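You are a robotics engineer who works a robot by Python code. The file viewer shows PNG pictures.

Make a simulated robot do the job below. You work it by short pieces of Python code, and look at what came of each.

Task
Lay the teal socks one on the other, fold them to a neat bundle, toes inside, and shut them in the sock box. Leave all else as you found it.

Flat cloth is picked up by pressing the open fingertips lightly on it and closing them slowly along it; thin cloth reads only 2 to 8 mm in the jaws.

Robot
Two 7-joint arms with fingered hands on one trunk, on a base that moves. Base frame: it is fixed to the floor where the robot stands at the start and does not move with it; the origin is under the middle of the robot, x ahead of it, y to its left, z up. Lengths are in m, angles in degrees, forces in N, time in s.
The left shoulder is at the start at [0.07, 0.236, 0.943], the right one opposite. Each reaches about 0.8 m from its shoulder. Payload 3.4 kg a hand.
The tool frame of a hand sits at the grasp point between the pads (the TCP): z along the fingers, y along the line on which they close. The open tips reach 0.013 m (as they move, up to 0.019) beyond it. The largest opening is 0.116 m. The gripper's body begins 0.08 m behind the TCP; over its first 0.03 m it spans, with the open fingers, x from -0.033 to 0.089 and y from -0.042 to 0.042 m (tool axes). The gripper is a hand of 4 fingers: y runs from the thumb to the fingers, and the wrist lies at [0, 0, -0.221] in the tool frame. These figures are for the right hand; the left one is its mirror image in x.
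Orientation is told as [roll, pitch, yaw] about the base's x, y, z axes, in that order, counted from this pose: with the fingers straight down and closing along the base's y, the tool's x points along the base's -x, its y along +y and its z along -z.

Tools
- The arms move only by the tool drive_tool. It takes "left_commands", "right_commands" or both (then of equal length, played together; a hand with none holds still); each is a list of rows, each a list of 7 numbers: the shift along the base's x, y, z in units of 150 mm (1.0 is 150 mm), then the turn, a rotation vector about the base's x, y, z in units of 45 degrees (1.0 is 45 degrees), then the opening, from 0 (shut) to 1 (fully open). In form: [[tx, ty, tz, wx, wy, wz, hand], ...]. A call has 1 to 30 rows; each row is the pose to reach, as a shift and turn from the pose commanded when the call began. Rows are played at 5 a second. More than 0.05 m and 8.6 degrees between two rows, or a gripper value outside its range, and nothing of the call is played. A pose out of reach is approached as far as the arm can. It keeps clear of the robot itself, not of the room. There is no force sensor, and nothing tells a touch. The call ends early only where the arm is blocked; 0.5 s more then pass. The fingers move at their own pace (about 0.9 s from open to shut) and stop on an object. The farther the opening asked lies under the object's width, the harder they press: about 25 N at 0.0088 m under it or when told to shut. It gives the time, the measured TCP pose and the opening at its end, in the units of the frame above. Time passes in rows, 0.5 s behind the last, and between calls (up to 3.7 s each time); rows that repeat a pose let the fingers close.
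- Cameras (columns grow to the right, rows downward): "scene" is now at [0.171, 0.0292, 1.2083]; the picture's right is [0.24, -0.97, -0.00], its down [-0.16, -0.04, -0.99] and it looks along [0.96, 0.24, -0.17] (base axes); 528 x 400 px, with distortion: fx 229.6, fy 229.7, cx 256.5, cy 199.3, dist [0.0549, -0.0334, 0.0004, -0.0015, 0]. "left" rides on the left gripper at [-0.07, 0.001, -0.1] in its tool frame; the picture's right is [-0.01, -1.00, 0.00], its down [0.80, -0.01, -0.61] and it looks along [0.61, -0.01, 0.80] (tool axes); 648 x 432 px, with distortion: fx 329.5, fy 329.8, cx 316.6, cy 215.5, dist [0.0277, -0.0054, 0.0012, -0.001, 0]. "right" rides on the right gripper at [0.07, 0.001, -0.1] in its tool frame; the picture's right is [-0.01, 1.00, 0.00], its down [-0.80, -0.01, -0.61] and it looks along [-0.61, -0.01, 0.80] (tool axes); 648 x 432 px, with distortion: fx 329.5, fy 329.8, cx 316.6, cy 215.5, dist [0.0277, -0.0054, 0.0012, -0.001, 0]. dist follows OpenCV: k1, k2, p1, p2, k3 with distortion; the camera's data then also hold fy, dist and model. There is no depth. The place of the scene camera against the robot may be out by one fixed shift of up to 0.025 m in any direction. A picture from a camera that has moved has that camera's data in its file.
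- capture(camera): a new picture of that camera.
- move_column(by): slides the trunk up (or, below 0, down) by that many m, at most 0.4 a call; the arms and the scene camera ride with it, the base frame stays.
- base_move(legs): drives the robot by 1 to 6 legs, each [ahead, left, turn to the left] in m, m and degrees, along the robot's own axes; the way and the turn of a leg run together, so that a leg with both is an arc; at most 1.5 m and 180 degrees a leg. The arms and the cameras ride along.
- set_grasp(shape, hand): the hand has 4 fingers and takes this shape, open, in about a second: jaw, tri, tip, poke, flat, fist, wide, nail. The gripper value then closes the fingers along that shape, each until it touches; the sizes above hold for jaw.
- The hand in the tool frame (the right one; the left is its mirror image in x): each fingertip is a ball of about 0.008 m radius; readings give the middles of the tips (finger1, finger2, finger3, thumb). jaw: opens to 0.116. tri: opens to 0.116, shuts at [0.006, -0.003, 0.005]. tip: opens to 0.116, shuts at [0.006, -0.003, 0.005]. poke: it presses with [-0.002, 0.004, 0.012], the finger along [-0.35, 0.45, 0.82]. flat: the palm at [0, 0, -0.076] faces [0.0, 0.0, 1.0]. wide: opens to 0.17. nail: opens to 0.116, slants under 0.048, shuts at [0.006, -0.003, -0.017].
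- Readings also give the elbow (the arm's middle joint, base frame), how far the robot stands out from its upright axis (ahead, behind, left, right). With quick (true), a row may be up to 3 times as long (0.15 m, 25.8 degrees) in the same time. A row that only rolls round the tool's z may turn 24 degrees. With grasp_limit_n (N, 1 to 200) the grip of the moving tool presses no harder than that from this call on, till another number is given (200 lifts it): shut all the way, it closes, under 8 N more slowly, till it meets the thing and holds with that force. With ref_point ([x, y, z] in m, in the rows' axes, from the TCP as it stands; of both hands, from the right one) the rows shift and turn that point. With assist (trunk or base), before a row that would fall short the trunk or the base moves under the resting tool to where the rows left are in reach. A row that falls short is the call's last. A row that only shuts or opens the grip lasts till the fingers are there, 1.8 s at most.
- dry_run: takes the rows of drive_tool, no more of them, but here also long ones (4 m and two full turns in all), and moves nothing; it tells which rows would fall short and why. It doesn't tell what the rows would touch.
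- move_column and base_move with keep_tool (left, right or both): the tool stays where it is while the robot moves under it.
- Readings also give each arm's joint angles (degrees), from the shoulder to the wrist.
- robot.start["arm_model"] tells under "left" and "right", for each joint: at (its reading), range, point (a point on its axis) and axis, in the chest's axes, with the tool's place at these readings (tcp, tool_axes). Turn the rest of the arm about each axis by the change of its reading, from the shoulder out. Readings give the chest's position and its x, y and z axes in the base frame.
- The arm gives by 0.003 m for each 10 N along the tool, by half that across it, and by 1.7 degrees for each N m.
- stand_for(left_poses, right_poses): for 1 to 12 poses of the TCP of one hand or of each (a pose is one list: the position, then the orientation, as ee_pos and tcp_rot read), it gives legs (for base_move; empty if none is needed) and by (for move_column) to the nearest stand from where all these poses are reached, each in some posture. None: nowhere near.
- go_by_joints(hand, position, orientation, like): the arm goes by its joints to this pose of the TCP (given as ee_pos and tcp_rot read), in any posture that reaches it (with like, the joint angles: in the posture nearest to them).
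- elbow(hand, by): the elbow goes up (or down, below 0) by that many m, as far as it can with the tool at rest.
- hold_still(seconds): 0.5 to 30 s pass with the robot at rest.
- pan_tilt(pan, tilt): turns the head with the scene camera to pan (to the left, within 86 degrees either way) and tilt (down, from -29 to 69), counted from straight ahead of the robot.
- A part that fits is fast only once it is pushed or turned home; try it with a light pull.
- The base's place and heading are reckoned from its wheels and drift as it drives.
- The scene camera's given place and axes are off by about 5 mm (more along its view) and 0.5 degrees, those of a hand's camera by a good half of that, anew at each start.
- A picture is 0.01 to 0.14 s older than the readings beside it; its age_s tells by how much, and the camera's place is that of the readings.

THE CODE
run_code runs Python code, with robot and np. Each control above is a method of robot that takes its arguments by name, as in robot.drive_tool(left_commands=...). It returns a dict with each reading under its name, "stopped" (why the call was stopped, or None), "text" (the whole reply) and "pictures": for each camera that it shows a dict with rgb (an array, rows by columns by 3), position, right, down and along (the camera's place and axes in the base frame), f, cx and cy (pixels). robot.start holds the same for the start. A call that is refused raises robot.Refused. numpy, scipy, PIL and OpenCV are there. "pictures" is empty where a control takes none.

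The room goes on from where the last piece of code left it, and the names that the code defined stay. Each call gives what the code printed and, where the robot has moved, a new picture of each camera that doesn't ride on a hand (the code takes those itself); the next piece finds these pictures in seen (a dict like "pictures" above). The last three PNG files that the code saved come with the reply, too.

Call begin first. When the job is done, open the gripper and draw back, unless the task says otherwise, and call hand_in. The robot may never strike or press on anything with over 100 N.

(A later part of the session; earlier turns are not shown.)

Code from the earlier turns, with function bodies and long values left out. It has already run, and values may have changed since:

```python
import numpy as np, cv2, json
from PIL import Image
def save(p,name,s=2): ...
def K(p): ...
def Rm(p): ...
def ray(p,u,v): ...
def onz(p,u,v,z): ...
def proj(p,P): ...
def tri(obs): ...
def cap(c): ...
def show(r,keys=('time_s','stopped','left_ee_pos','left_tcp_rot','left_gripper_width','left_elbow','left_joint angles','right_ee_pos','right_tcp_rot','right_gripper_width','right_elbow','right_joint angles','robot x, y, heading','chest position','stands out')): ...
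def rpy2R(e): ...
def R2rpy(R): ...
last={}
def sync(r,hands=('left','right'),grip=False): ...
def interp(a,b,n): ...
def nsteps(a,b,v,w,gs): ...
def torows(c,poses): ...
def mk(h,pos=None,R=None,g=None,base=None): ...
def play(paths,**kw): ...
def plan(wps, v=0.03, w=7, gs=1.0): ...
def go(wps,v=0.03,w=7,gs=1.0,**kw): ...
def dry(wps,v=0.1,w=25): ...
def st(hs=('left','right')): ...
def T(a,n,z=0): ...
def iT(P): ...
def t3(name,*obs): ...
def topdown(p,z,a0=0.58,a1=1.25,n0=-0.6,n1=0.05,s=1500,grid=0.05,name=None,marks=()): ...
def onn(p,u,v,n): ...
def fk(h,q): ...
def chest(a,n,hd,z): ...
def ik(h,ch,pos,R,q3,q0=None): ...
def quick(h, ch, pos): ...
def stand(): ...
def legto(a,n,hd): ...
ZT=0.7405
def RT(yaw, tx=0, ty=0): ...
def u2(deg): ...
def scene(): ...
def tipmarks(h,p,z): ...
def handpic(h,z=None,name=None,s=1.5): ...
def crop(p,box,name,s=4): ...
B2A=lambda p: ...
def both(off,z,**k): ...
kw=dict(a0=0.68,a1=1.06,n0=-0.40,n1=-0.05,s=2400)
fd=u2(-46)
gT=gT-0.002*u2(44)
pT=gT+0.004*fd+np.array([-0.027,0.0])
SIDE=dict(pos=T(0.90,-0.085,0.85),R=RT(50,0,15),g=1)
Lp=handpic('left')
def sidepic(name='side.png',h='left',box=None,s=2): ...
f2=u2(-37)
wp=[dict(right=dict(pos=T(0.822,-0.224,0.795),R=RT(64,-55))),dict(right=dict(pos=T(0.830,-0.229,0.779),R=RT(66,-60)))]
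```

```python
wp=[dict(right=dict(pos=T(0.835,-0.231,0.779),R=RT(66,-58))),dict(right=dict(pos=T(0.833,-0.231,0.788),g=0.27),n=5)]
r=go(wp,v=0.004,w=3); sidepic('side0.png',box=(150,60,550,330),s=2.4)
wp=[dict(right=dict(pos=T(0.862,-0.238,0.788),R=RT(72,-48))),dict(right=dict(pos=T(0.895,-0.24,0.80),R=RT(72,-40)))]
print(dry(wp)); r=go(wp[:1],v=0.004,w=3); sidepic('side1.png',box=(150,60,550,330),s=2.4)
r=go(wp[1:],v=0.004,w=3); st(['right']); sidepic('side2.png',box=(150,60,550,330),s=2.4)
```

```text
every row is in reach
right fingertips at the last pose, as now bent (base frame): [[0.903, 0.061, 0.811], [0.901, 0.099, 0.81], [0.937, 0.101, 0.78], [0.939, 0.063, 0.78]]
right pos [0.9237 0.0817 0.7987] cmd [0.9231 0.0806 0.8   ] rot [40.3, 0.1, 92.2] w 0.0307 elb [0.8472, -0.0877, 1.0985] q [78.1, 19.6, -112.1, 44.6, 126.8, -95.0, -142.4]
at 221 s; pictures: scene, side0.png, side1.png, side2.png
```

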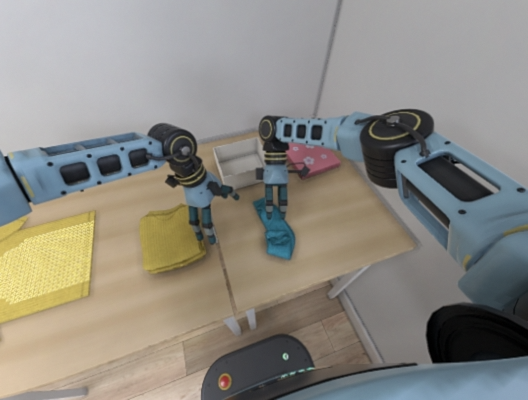

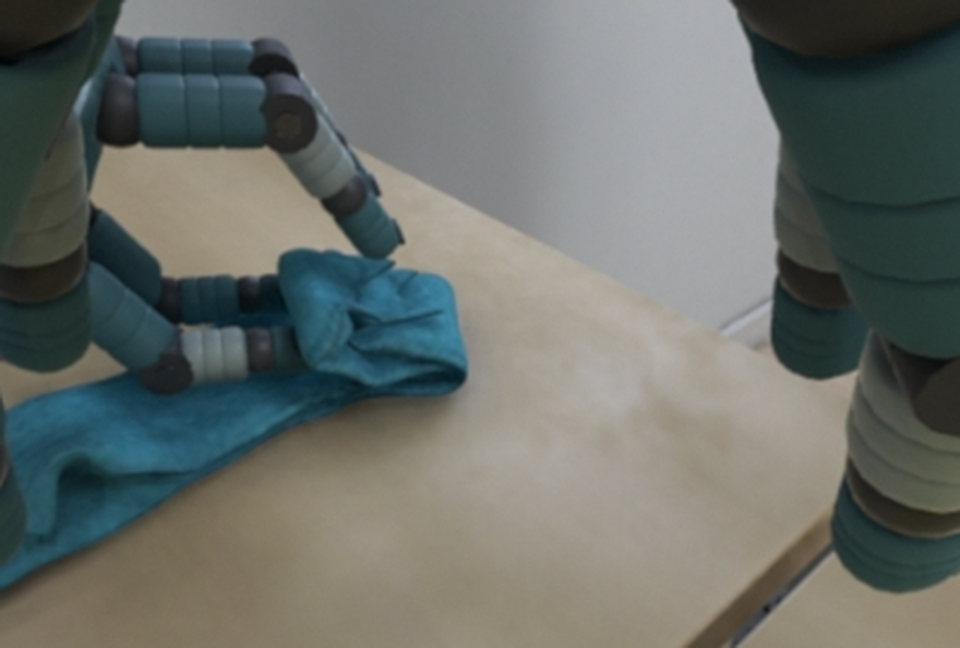

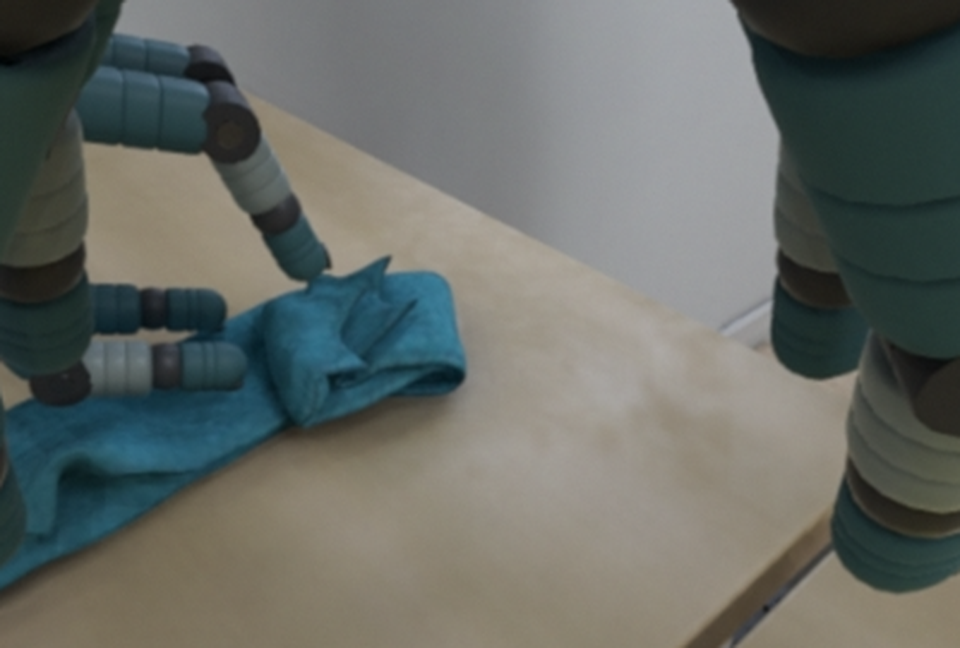

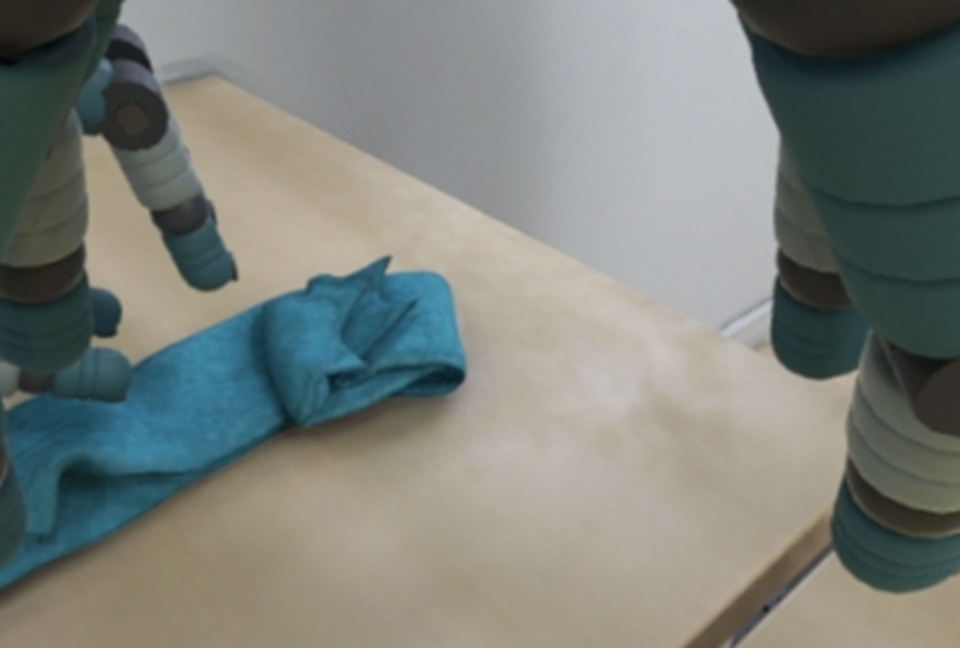

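```python
PARKR=dict(pos=T(0.97,-0.39,0.92),R=RT(20),g=0.4)
r=go([dict(right=dict(pos=T(0.90,-0.25,0.86),R=RT(60,-20))),dict(right=PARKR)]); print(iT(last['right_elbow']))
LOOK=dict(pos=T(0.89,-0.21,0.89),R=RT(0,0,-28),g=1)
wp=[dict(left=dict(pos=T(0.89,-0.12,0.90),R=RT(25))),dict(left=LOOK)]; print(dry(wp)); r=go(wp); st()
kw=dict(a0=0.72,a1=1.02,n0=-0.37,n1=-0.10,s=3200)
L2=handpic('left'); topdown(L2,ZT+0.01,name='tdL.png',**kw); crop(scene(),(220,170,340,290),'s1.png',7)
```

```text
[ 0.69265925 -0.50176346  1.2175    ]
every row is in reach
left fingertips at the last pose, as now bent (base frame): [[0.904, 0.176, 0.895], [0.873, 0.165, 0.877], [0.918, 0.041, 0.877], [0.948, 0.052, 0.894]]
left pos [0.907  0.1067 0.8889] cmd [0.9082 0.1071 0.89  ] rot [0.3, -28.0, 19.8] w 0.116 elb [0.6881, 0.3169, 1.216] q [104.8, -16.2, -116.2, 82.6, -100.8, 66.6, 13.9]
right pos [ 1.0458 -0.0348  0.9199] cmd [ 1.0449 -0.0347  0.92  ] rot [0.0, -0.1, 40.0] w 0.0451 elb [0.8221, -0.2348, 1.2173] q [111.0, 50.6, -123.8, 84.5, 105.1, -74.3, -82.1]
at 227 s; pictures: scene, left.png, tdL.png, s1.png
```

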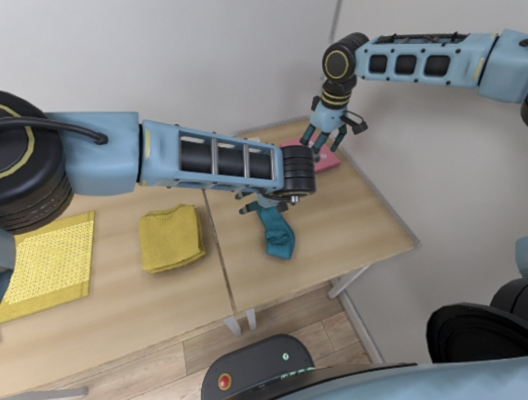

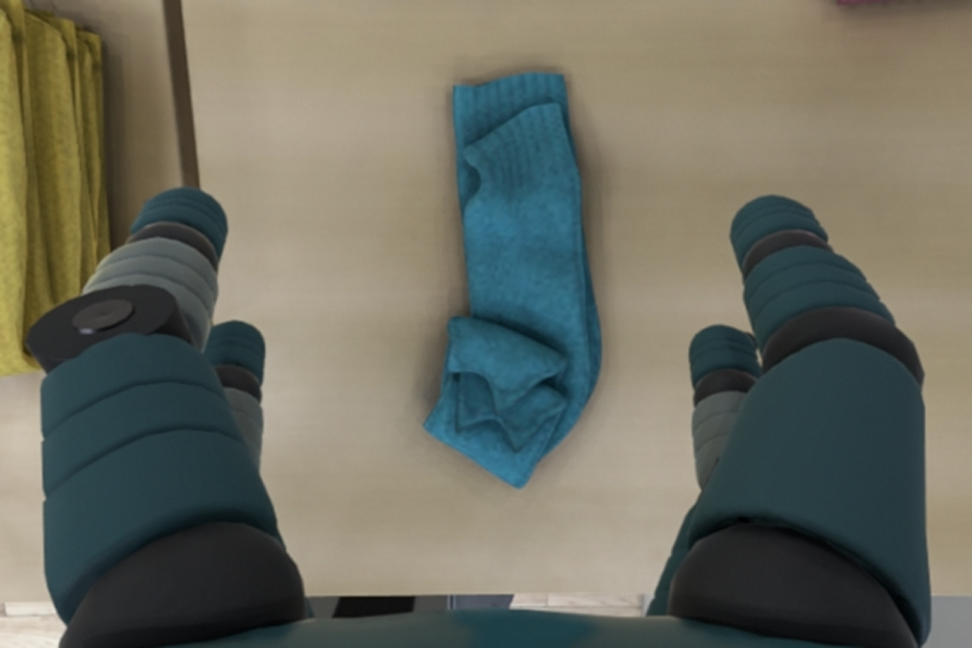

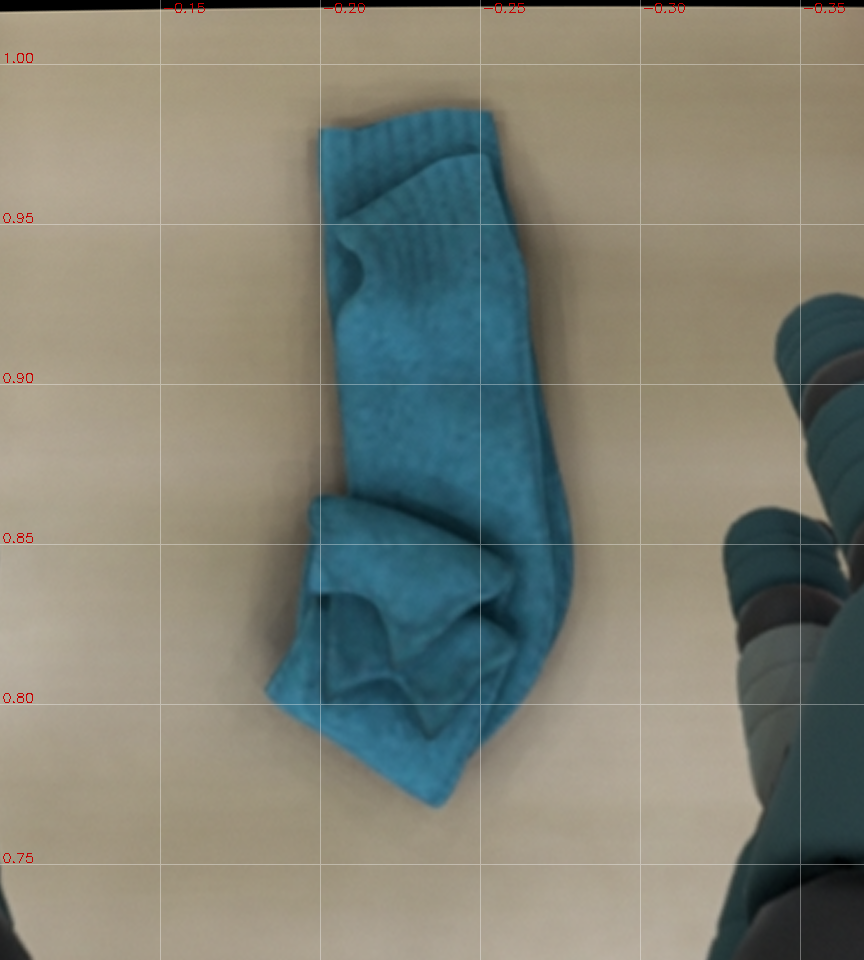

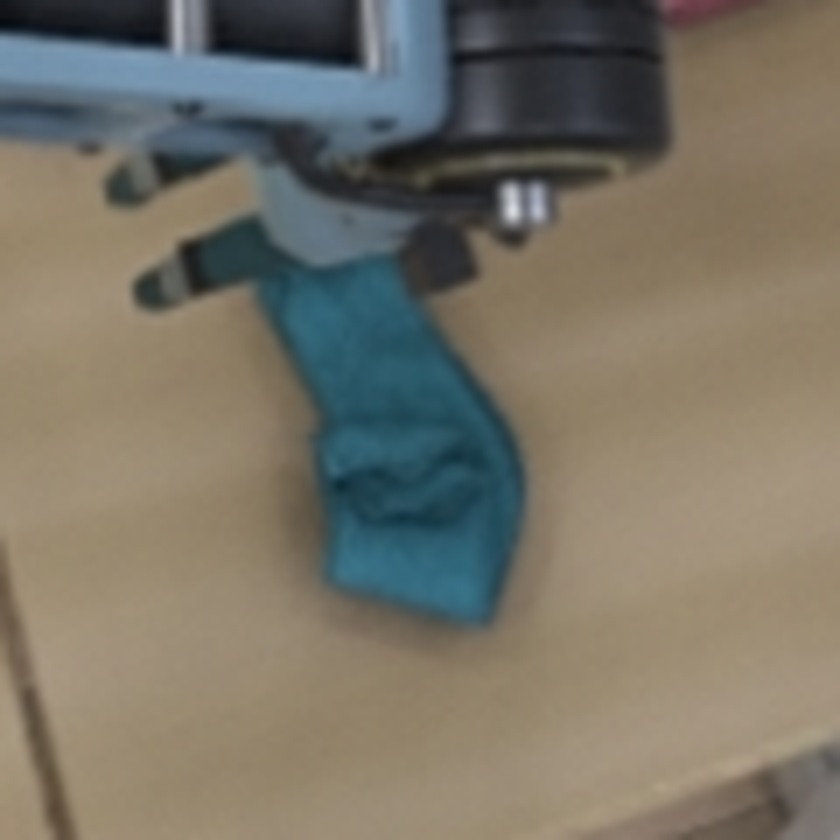

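```python
def sp(x,y): return (647-(150+x/2.4),431-(60+y/2.4))
for nm,a,b in [('A inner',(418,301),(458,432)),('A outer',(391,256),(517,452)),('fold inner',(466,368),(423,426)),('fold outer',(445,274),(521,488)),('crown inner',(300,425),(450,319)),('B tip',(366,363),(449,371))]:
    X,e=tri([(Lp,*sp(*a)),(L2,b[0]/1.5,b[1]/1.5)]); print(nm,iT(X).round(4),np.round(e,4))
r=go([dict(left=dict(pos=T(0.88,-0.14,0.88),R=RT(50))),dict(left=dict(pos=T(0.845,-0.135,0.80),R=RT(72,0,28)))]); st(['left'])
L4=sidepic('side.png',s=1.6)
```

```text
A inner [ 0.8112 -0.2033  0.7763] [0.0004 0.0004]
A outer [ 0.8014 -0.2325  0.7782] [0.0002 0.0002]
fold inner [ 0.8055 -0.1834  0.7548] [0. 0.]
fold outer [ 0.7706 -0.237   0.7565] [0.0002 0.0002]
crown inner [ 0.8651 -0.1985  0.7511] [0.0016 0.0016]
B tip [ 0.8389 -0.1981  0.7645] [0.0001 0.0001]
left pos [0.8401 0.1623 0.8006] cmd [0.8402 0.1621 0.8   ] rot [0.0, 27.8, 92.2] w 0.116 elb [0.647, 0.4799, 1.1109] q [80.4, 18.6, -107.9, 89.8, -79.3, 47.3, 45.6]
at 231 s; pictures: scene, side.png
```

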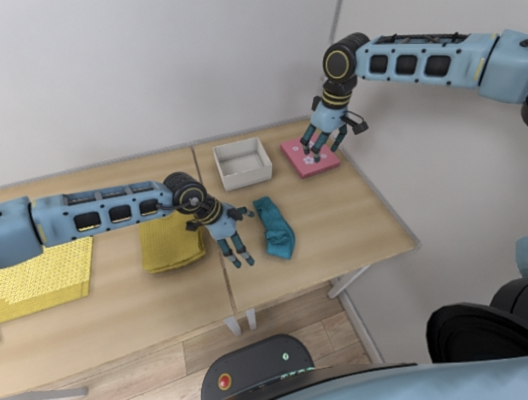

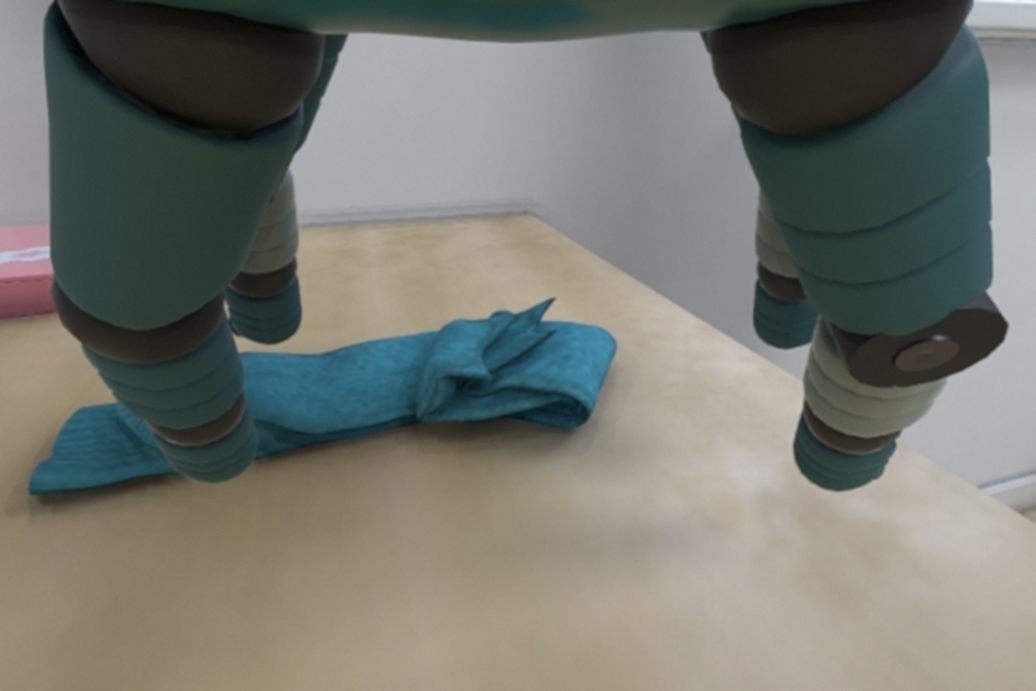

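```python
SIDE=dict(pos=T(0.875,-0.095,0.81),R=RT(70,0,26),g=1)
r=go([dict(left=SIDE)])
h_=u2(-20); hc=np.array([0.806,-0.219])   # line through the middle of the tips
def hp(f,z): return T(*(hc+f*h_),z)
wp=[dict(right=dict(pos=T(0.86,-0.31,0.88),R=RT(60),g=0.27)),dict(right=dict(pos=hp(-0.015,0.83),R=RT(70,48))),dict(right=dict(pos=hp(-0.012,0.797)))]
print(dry(wp))
```

```text
every row is in reach
right fingertips at the last pose, as now bent (base frame): [[0.803, 0.051, 0.77], [0.803, 0.089, 0.769], [0.845, 0.089, 0.815], [0.845, 0.051, 0.815]]
at 232 s; pictures: scene
```

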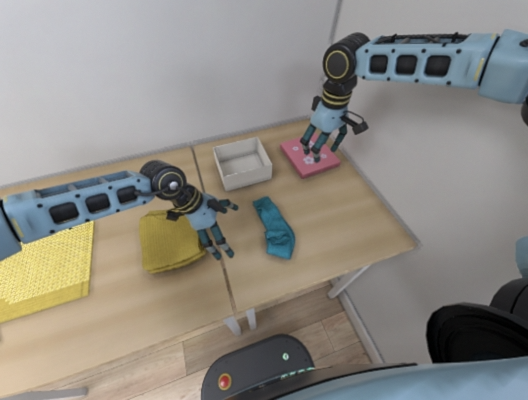

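```python
wp=[dict(right=dict(pos=T(0.92,-0.27,0.90),R=RT(50),g=0.27)),dict(right=dict(pos=T(0.85,-0.24,0.87),R=RT(70,25))),dict(right=dict(pos=hp(-0.015,0.83),R=RT(70,48)))]
for w_ in wp: r=go([w_]); print(iT(last['right_elbow']))
r=go([dict(right=dict(pos=hp(-0.012,0.797)))],v=0.01); st()
L4=sidepic('side.png',s=1.6); Rp=handpic('right')
```

```text
[ 0.71713651 -0.47310697  1.2155    ]
[ 0.71834878 -0.47620865  1.2097    ]
[ 0.77168217 -0.37441057  1.1402    ]
left pos [0.8556 0.2107 0.8117] cmd [0.8547 0.21   0.81  ] rot [0.3, 25.9, 90.3] w 0.116 elb [0.6372, 0.4971, 1.1146] q [82.0, 22.8, -105.8, 87.5, -75.3, 53.4, 36.7]
right pos [0.8221 0.0702 0.7967] cmd [0.8203 0.0699 0.797 ] rot [-47.9, 0.1, 89.9] w 0.0294 elb [0.8509, -0.0808, 1.1169] q [86.1, 17.4, -138.1, 131.6, 26.0, -100.7, -27.6]
at 238 s; pictures: scene, side.png, right.png
```

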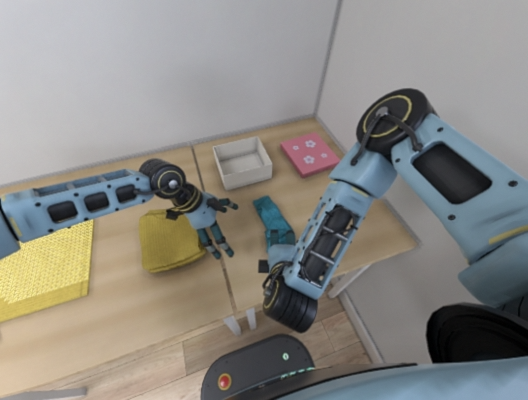

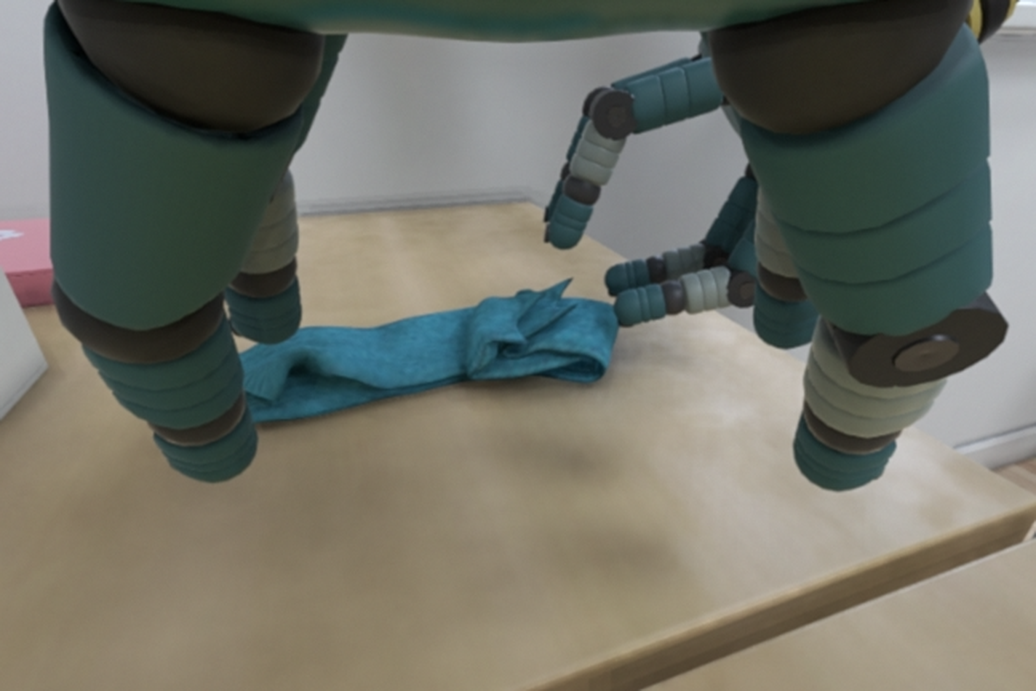

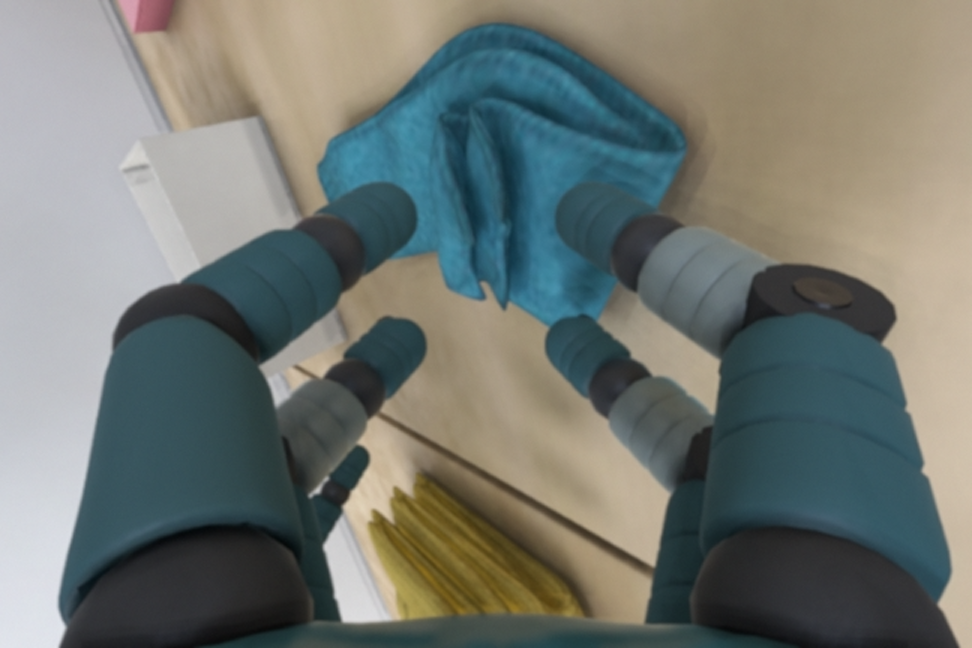

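```python
r=go([dict(right=dict(pos=hp(0.005,0.788))),dict(right=dict(pos=hp(0.032,0.783)))],v=0.004)
sidepic('side0.png',box=(200,60,500,290),s=3); Rp=handpic('right',name='r0.png')
r=go([dict(right=dict(pos=hp(0.023,0.773),g=0),n=8),dict(right={},n=2)]); st(['right'])
sidepic('side1.png',box=(200,60,500,290),s=3)
```

```text
right pos [0.856  0.0715 0.7725] cmd [0.8553 0.0699 0.773 ] rot [-47.9, 0.0, 89.9] w 0.0096 elb [0.8467, -0.1254, 1.0975] q [78.8, 26.1, -134.0, 124.4, 16.7, -95.8, -38.0]
at 244 s; pictures: scene, side0.png, r0.png, side1.png
```

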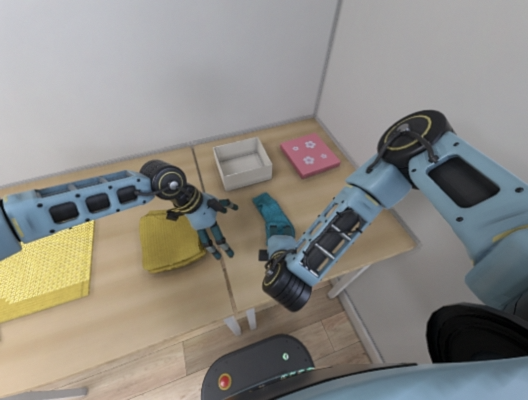

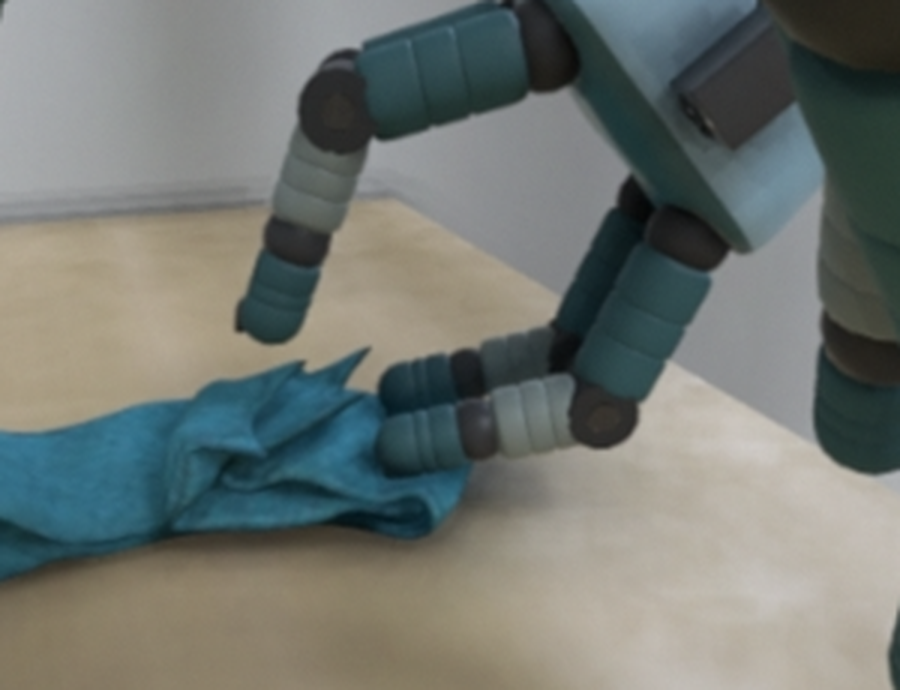

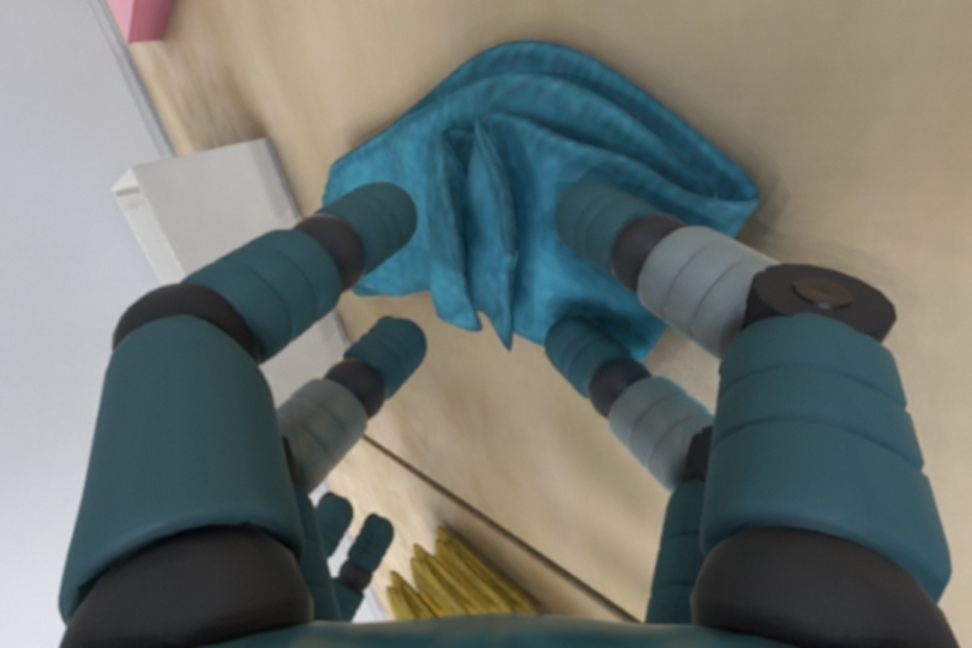

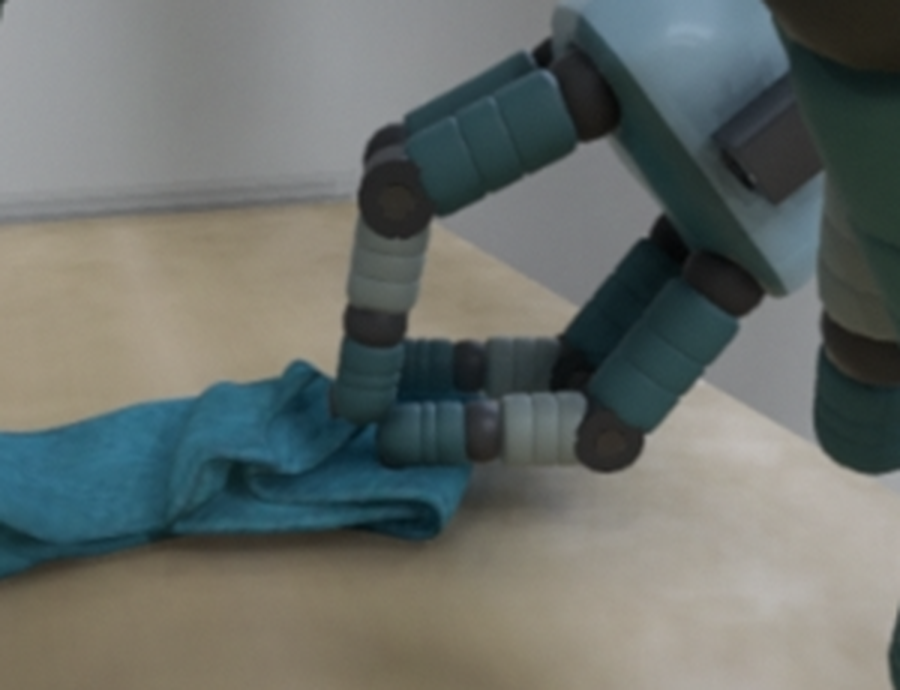

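```python
Rp=handpic('right',name='r1.png'); print(last['right_fingertips'])
r=go([dict(right=dict(pos=hp(0.032,0.786),R=RT(70,38)))],v=0.004,w=3); st(['right'])
sidepic('side1.png',box=(160,60,460,290),s=3); Rp=handpic('right',name='r2.png')
```

```text
[[0.0188, 0.0041, 0.0005], [-0.0191, 0.0079, 0.0014], [-0.0188, -0.0079, 0.003], [0.0191, -0.0063, 0.001]]
right pos [0.8649 0.0711 0.7851] cmd [0.8643 0.0699 0.786 ] rot [-38.0, 0.0, 90.0] w 0.0028 elb [0.8493, -0.1625, 1.1126] q [83.1, 35.1, -127.4, 128.0, 25.9, -86.5, -48.2]
at 245 s; pictures: scene, r1.png, side1.png, r2.png
```

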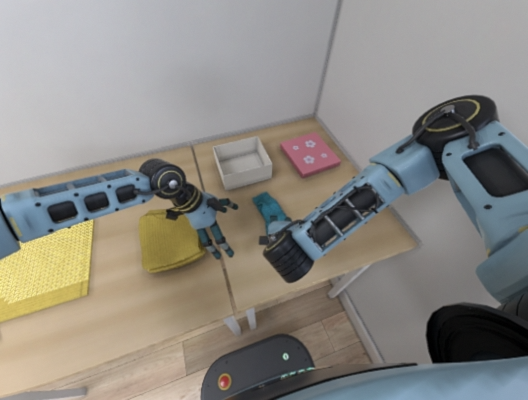

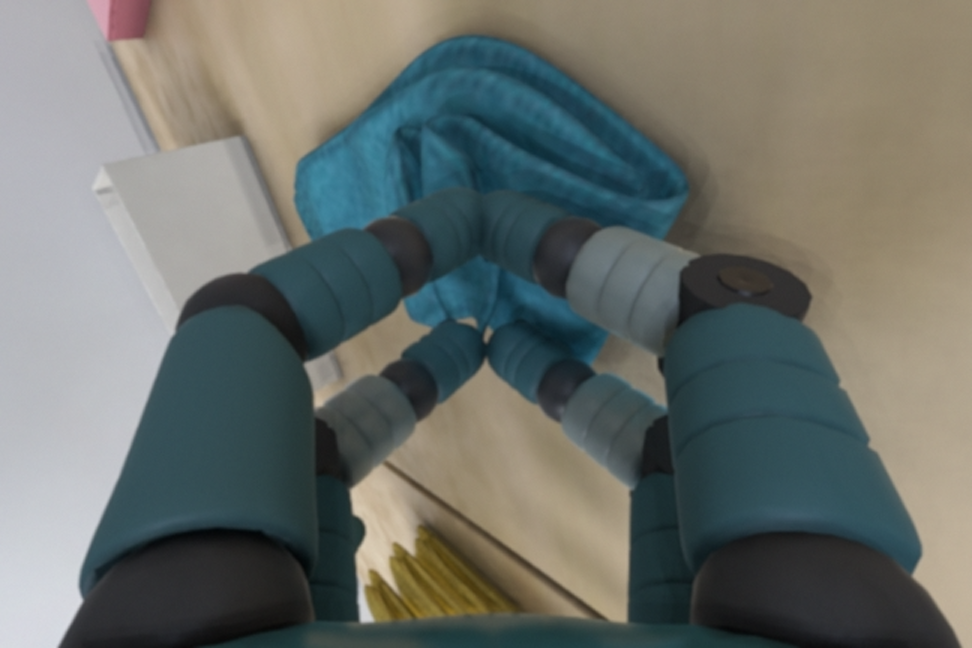

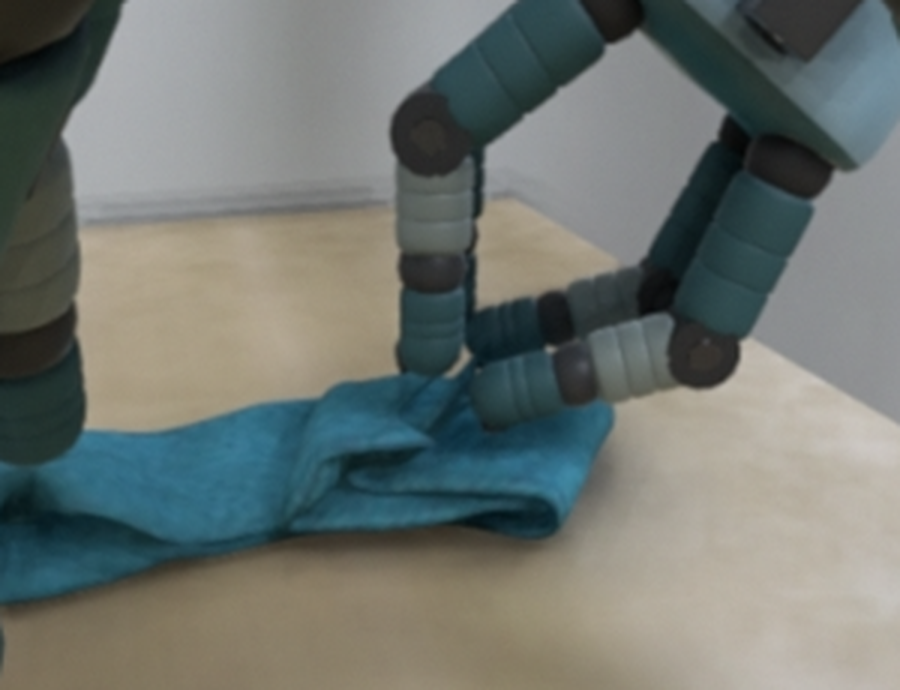

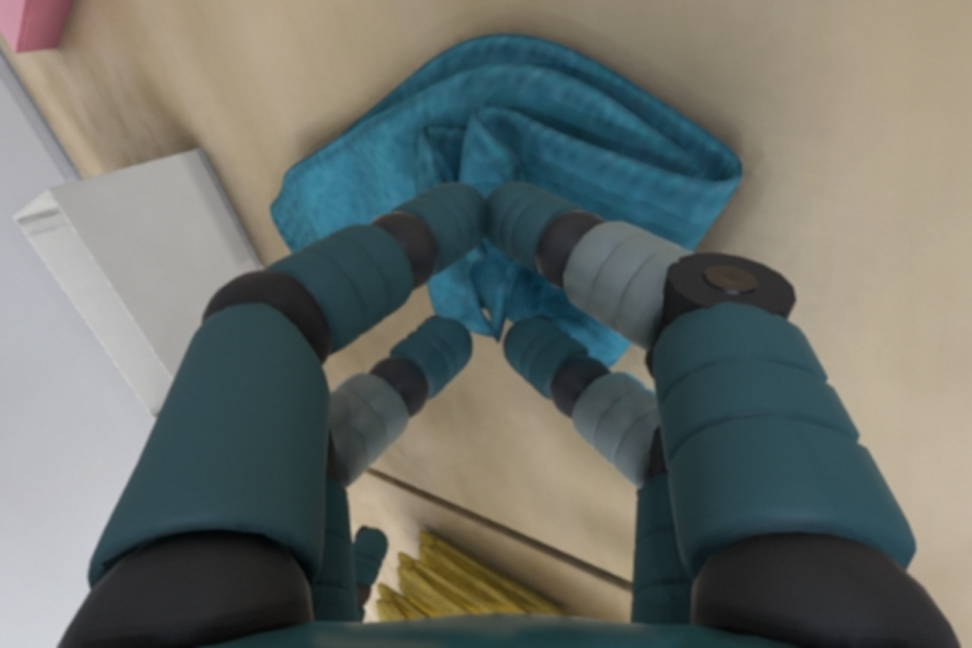

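```python
r=go([dict(right=dict(pos=hp(0.035,0.79),g=0.27),n=3),dict(right=dict(pos=hp(0.022,0.803)))],v=0.006); st(['right'])
L5=sidepic('side1.png',box=(200,100,440,280),s=4); R7=handpic('right',name='r2.png')
```

```text
right pos [0.8554 0.0689 0.802 ] cmd [0.8543 0.0699 0.803 ] rot [-38.0, 0.0, 90.0] w 0.0301 elb [0.8477, -0.1676, 1.1193] q [84.4, 35.8, -126.4, 131.7, 27.3, -89.3, -48.0]
at 247 s; pictures: scene, side1.png, r2.png
```

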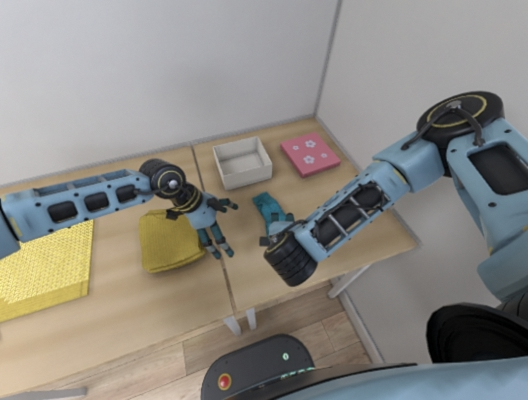

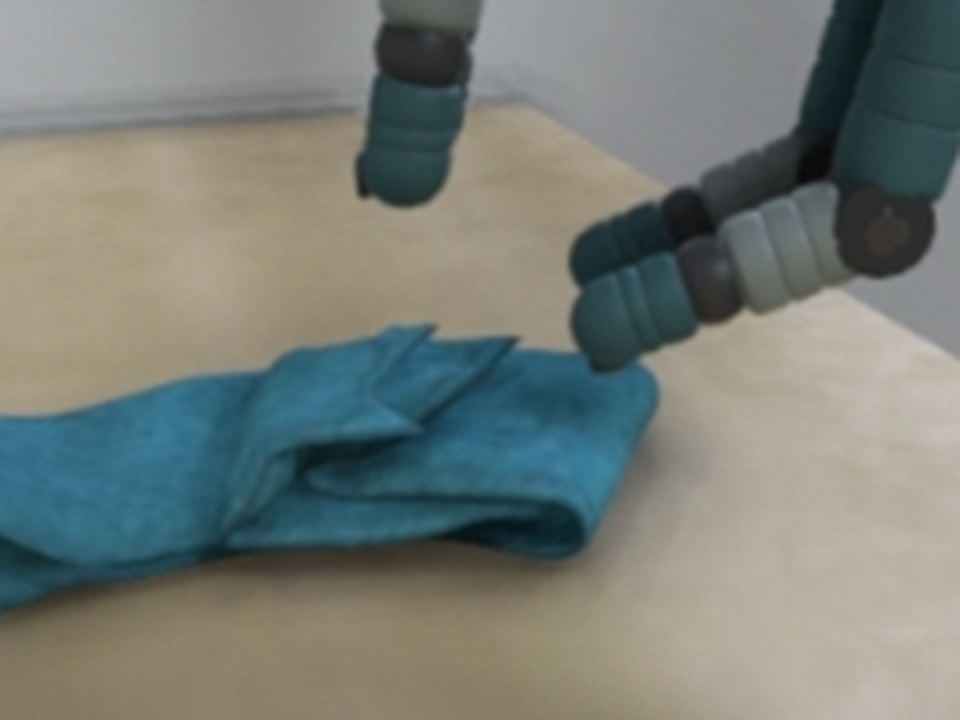

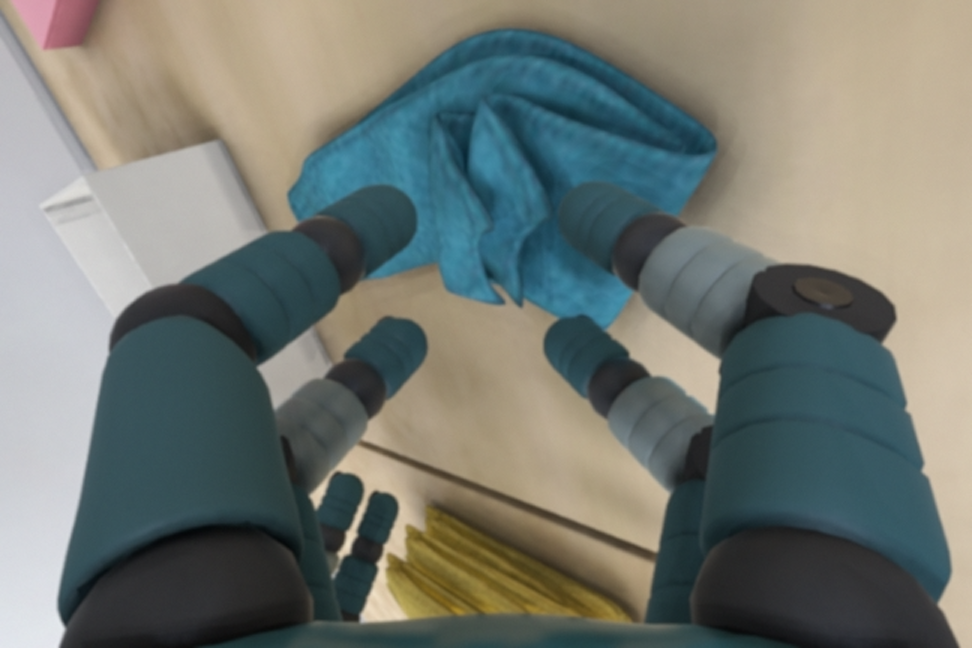

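```python
r=go([dict(right=dict(pos=hp(0.01,0.86))),dict(right=dict(pos=T(0.85,-0.23,0.88),R=RT(70,20)))]); st(['right']); print(iT(last['right_elbow']))
for n_ in (-0.16,-0.20,-0.25):
  for tl in (45,55):
    print(n_,tl,dry([dict(right=dict(pos=T(0.72,n_,0.86),R=RT(85,tl))),dict(right=dict(pos=T(0.68,n_,0.78))),dict(right=dict(pos=T(0.685,n_,0.73)))]).split('\n')[0][:300])
for stn in [(0.44,-0.07,0,1.16),(0.40,-0.04,0,1.16),(0.40,-0.04,10,1.2)]:
    ch=chest(*stn); print(stn)
    for nm,p,R in [('start',T(0.69,-0.2,0.74),RT(85,50)),('end',T(0.825,-0.23,0.785),RT(68,-55))]:
        for q3 in (-90,-125):
            q,e,el=ik('right',ch,p,R,q3); print(' ',nm,round(e,3),q.round(0),el.round(3))
```

```text
right pos [0.8776 0.0756 0.8799] cmd [0.8774 0.0746 0.88  ] rot [-19.9, -0.1, 90.0] w 0.0302 elb [0.8378, -0.2164, 1.1679] q [95.9, 48.0, -110.4, 130.5, 62.7, -80.4, -73.0]
[ 0.71326132 -0.48989396  1.1679    ]
-0.16 45 right hand would fall short: row 2, 3, 4 (row 2: joint 4 at its end (1 is at the shoulder); short by 0.076 m and 14.0 degrees; another posture of the arm reaches the last pose; with assist the robot looks for a place from which the rows are in reach)
-0.16 55 right hand would fall short: row 1, 2, 3, 4 (row 1: joint 4 at its end (1 is at the shoulder); short by 0.01 m and 2.0 degrees; another posture of the arm reaches the last pose; with assist the robot looks for a place from which the rows are in reach)
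-0.2 45 right hand would fall short: row 1, 2, 3, 4 (row 1: joint 4 at its end (1 is at the shoulder); short by 0.014 m and 3.0 degrees; another posture of the arm reaches the last pose; with assist the robot looks for a place from which the rows are in reach)
-0.2 55 right hand would fall short: row 1, 2, 3, 4 (row 1: joint 4 at its end (1 is at the shoulder); short by 0.02 m and 5.0 degrees; another posture of the arm reaches the last pose; with assist the robot looks for a place from which the rows are in reach)
-0.25 45 right hand would fall short: row 1, 2, 3, 4 (row 1: joint 4 at its end (1 is at the shoulder); short by 0.021 m and 5.0 degrees; another posture of the arm reaches the last pose; with assist the robot looks for a place from which the rows are in reach)
-0.25 55 right hand would fall short: row 1, 2, 3, 4 (row 1: joint 4 at its end (1 is at the shoulder); short by 0.026 m and 7.0 degrees; another posture of the arm reaches the last pose; with assist the robot looks for a place from which the rows are in reach)
(0.44, -0.07, 0, 1.16)
  start 0.0 [  3.  46. -90. 129. -47. -89. -81.] [ 0.518 -0.482  0.95 ]
  start 0.0 [  38.   37. -125.  129.  -29. -105.  -61.] [ 0.639 -0.453  0.969]
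  end 0.0 [  63.   26.  -90.   51.  118. -104. -134.] [ 0.737 -0.4    1.043]
  end 0.0 [  78.   22. -125.   51.  146.  -95. -143.] [ 0.761 -0.385  1.089]
(0.4, -0.04, 0, 1.16)
  start 0.0 [ 11.  52. -90. 130. -39. -84. -79.] [ 0.503 -0.475  0.974]
  start 0.0 [  45.   45. -125.  130.  -26.  -96.  -61.] [ 0.605 -0.453  1.001]
  end 0.01 [  65.    8.  -90.   11.  111. -115. -154.] [ 0.716 -0.287  1.043]
  end 0.01 [  68.    7. -125.   11.  145. -112. -157.] [ 0.716 -0.286  1.043]
(0.4, -0.04, 10, 1.2)
  start 0.0 [  5.  53. -90. 123. -43. -87. -66.] [ 0.558 -0.457  1.015]
  start 0.0 [  37.   47. -125.  123.  -29.  -98.  -50.] [ 0.648 -0.421  1.027]
  end 0.0 [  58.   31.  -90.   36.  118. -105. -147.] [ 0.736 -0.34   1.071]
  end 0.0 [  69.   28. -125.   36.  147.  -98. -154.] [ 0.753 -0.328  1.097]
at 249 s; pictures: scene
```

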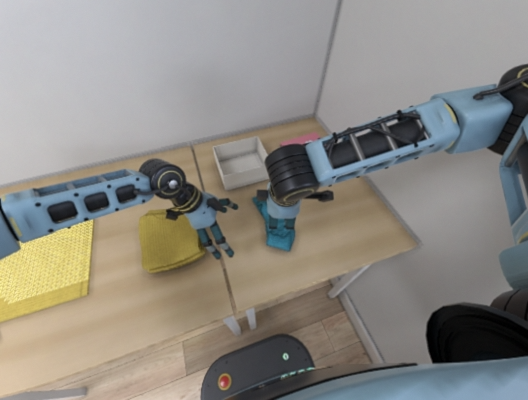

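```python
r=go([dict(right=dict(pos=T(0.92,-0.28,0.90),R=RT(60))),dict(right=PARKR)]); print(iT(last['right_elbow']))
r=go([dict(left=dict(pos=T(0.89,-0.11,0.88),R=RT(40))),dict(left=LOOK)])
L2=handpic('left'); topdown(L2,ZT+0.01,name='tdL.png',**kw);
```

```text
[ 0.6912207  -0.51273299  1.1734    ]
at 255 s; pictures: scene, left.png, tdL.png
```

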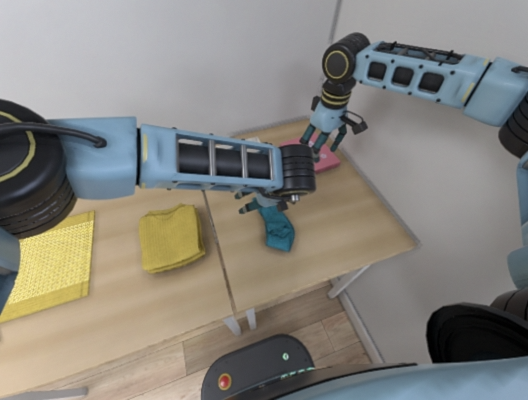

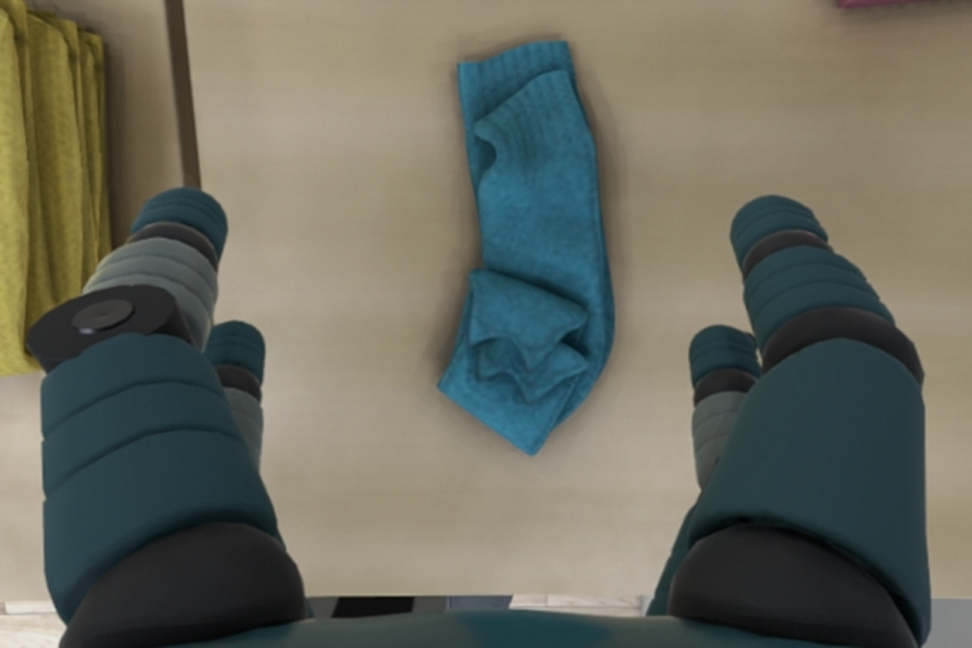

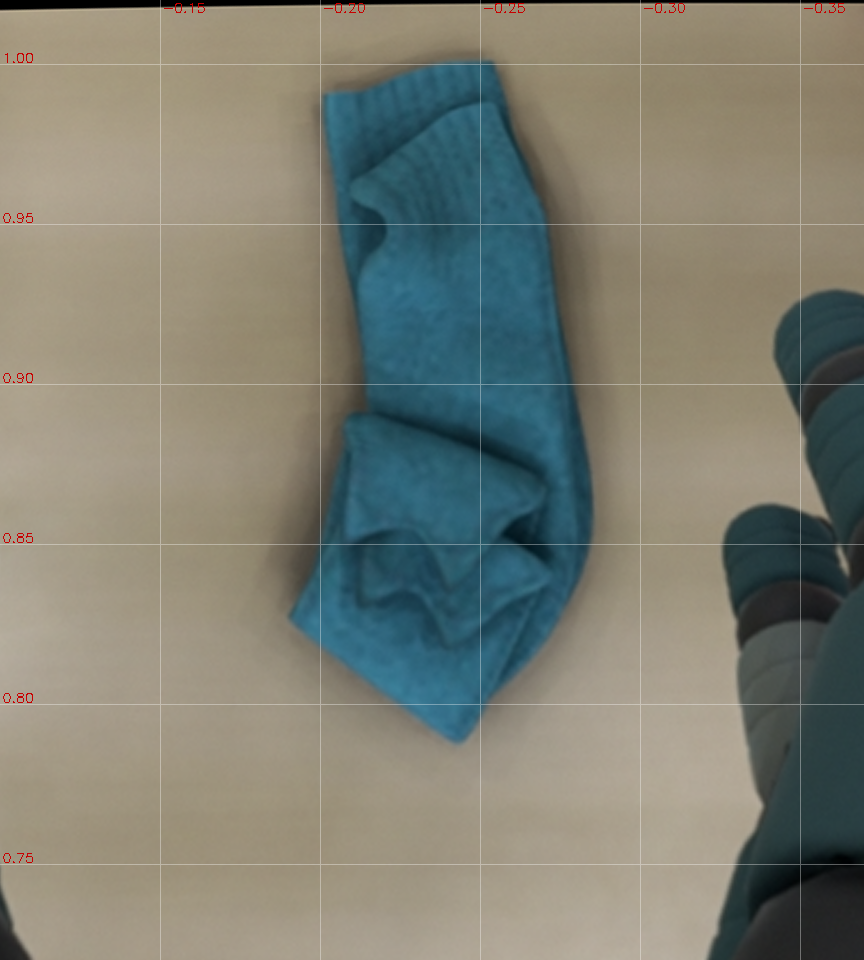

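```python
r=go([dict(left=dict(pos=T(0.88,-0.02,0.93),R=RT(40)))])
SIDE2=dict(pos=T(0.84,0.02,0.86),R=RT(88,0,26),g=1)
r=go([dict(left=SIDE2)])
c0=np.array([0.891,-0.239])
wp=[dict(right=dict(pos=T(0.93,-0.27,0.88),R=RT(-40),g=0.53)),dict(right=dict(pos=T(*c0,0.81),R=RT(-93,4)))]
for w_ in wp: r=go([w_]); print(iT(last['right_elbow']))
Rp=handpic('right',ZT+0.012,name='r0.png')
r=go([dict(right=dict(pos=T(*c0,0.768)))],v=0.008)
for z in [0.765,0.762,0.760,0.758]:
    r=go([dict(right=dict(pos=T(*c0,z)))]); print(z,round(r['right_ee_pos'][2]-z,4),r['right_tcp_rot'],np.array(r['right_fingertips'])[:,2])
Rp=handpic('right',name='r1.png'); sidepic('side1.png',box=(170,60,500,290),s=3)
```

```text
[ 0.7203712  -0.48439399  1.1659    ]
[ 0.73040655 -0.46676301  1.1339    ]
0.765 -0.0005 [-4.1, 0.0, -72.9] [0.004  0.005  0.0051 0.0049]
0.762 -0.0002 [-4.1, -0.1, -72.9] [0.004  0.005  0.0051 0.0049]
0.76 0.0 [-4.0, -0.1, -72.9] [0.004  0.005  0.0048 0.0049]
0.758 0.0013 [-3.9, 0.0, -72.8] [0.0037 0.0038 0.0048 0.0049]
at 268 s; pictures: scene, r0.png, r1.png, side1.png
```

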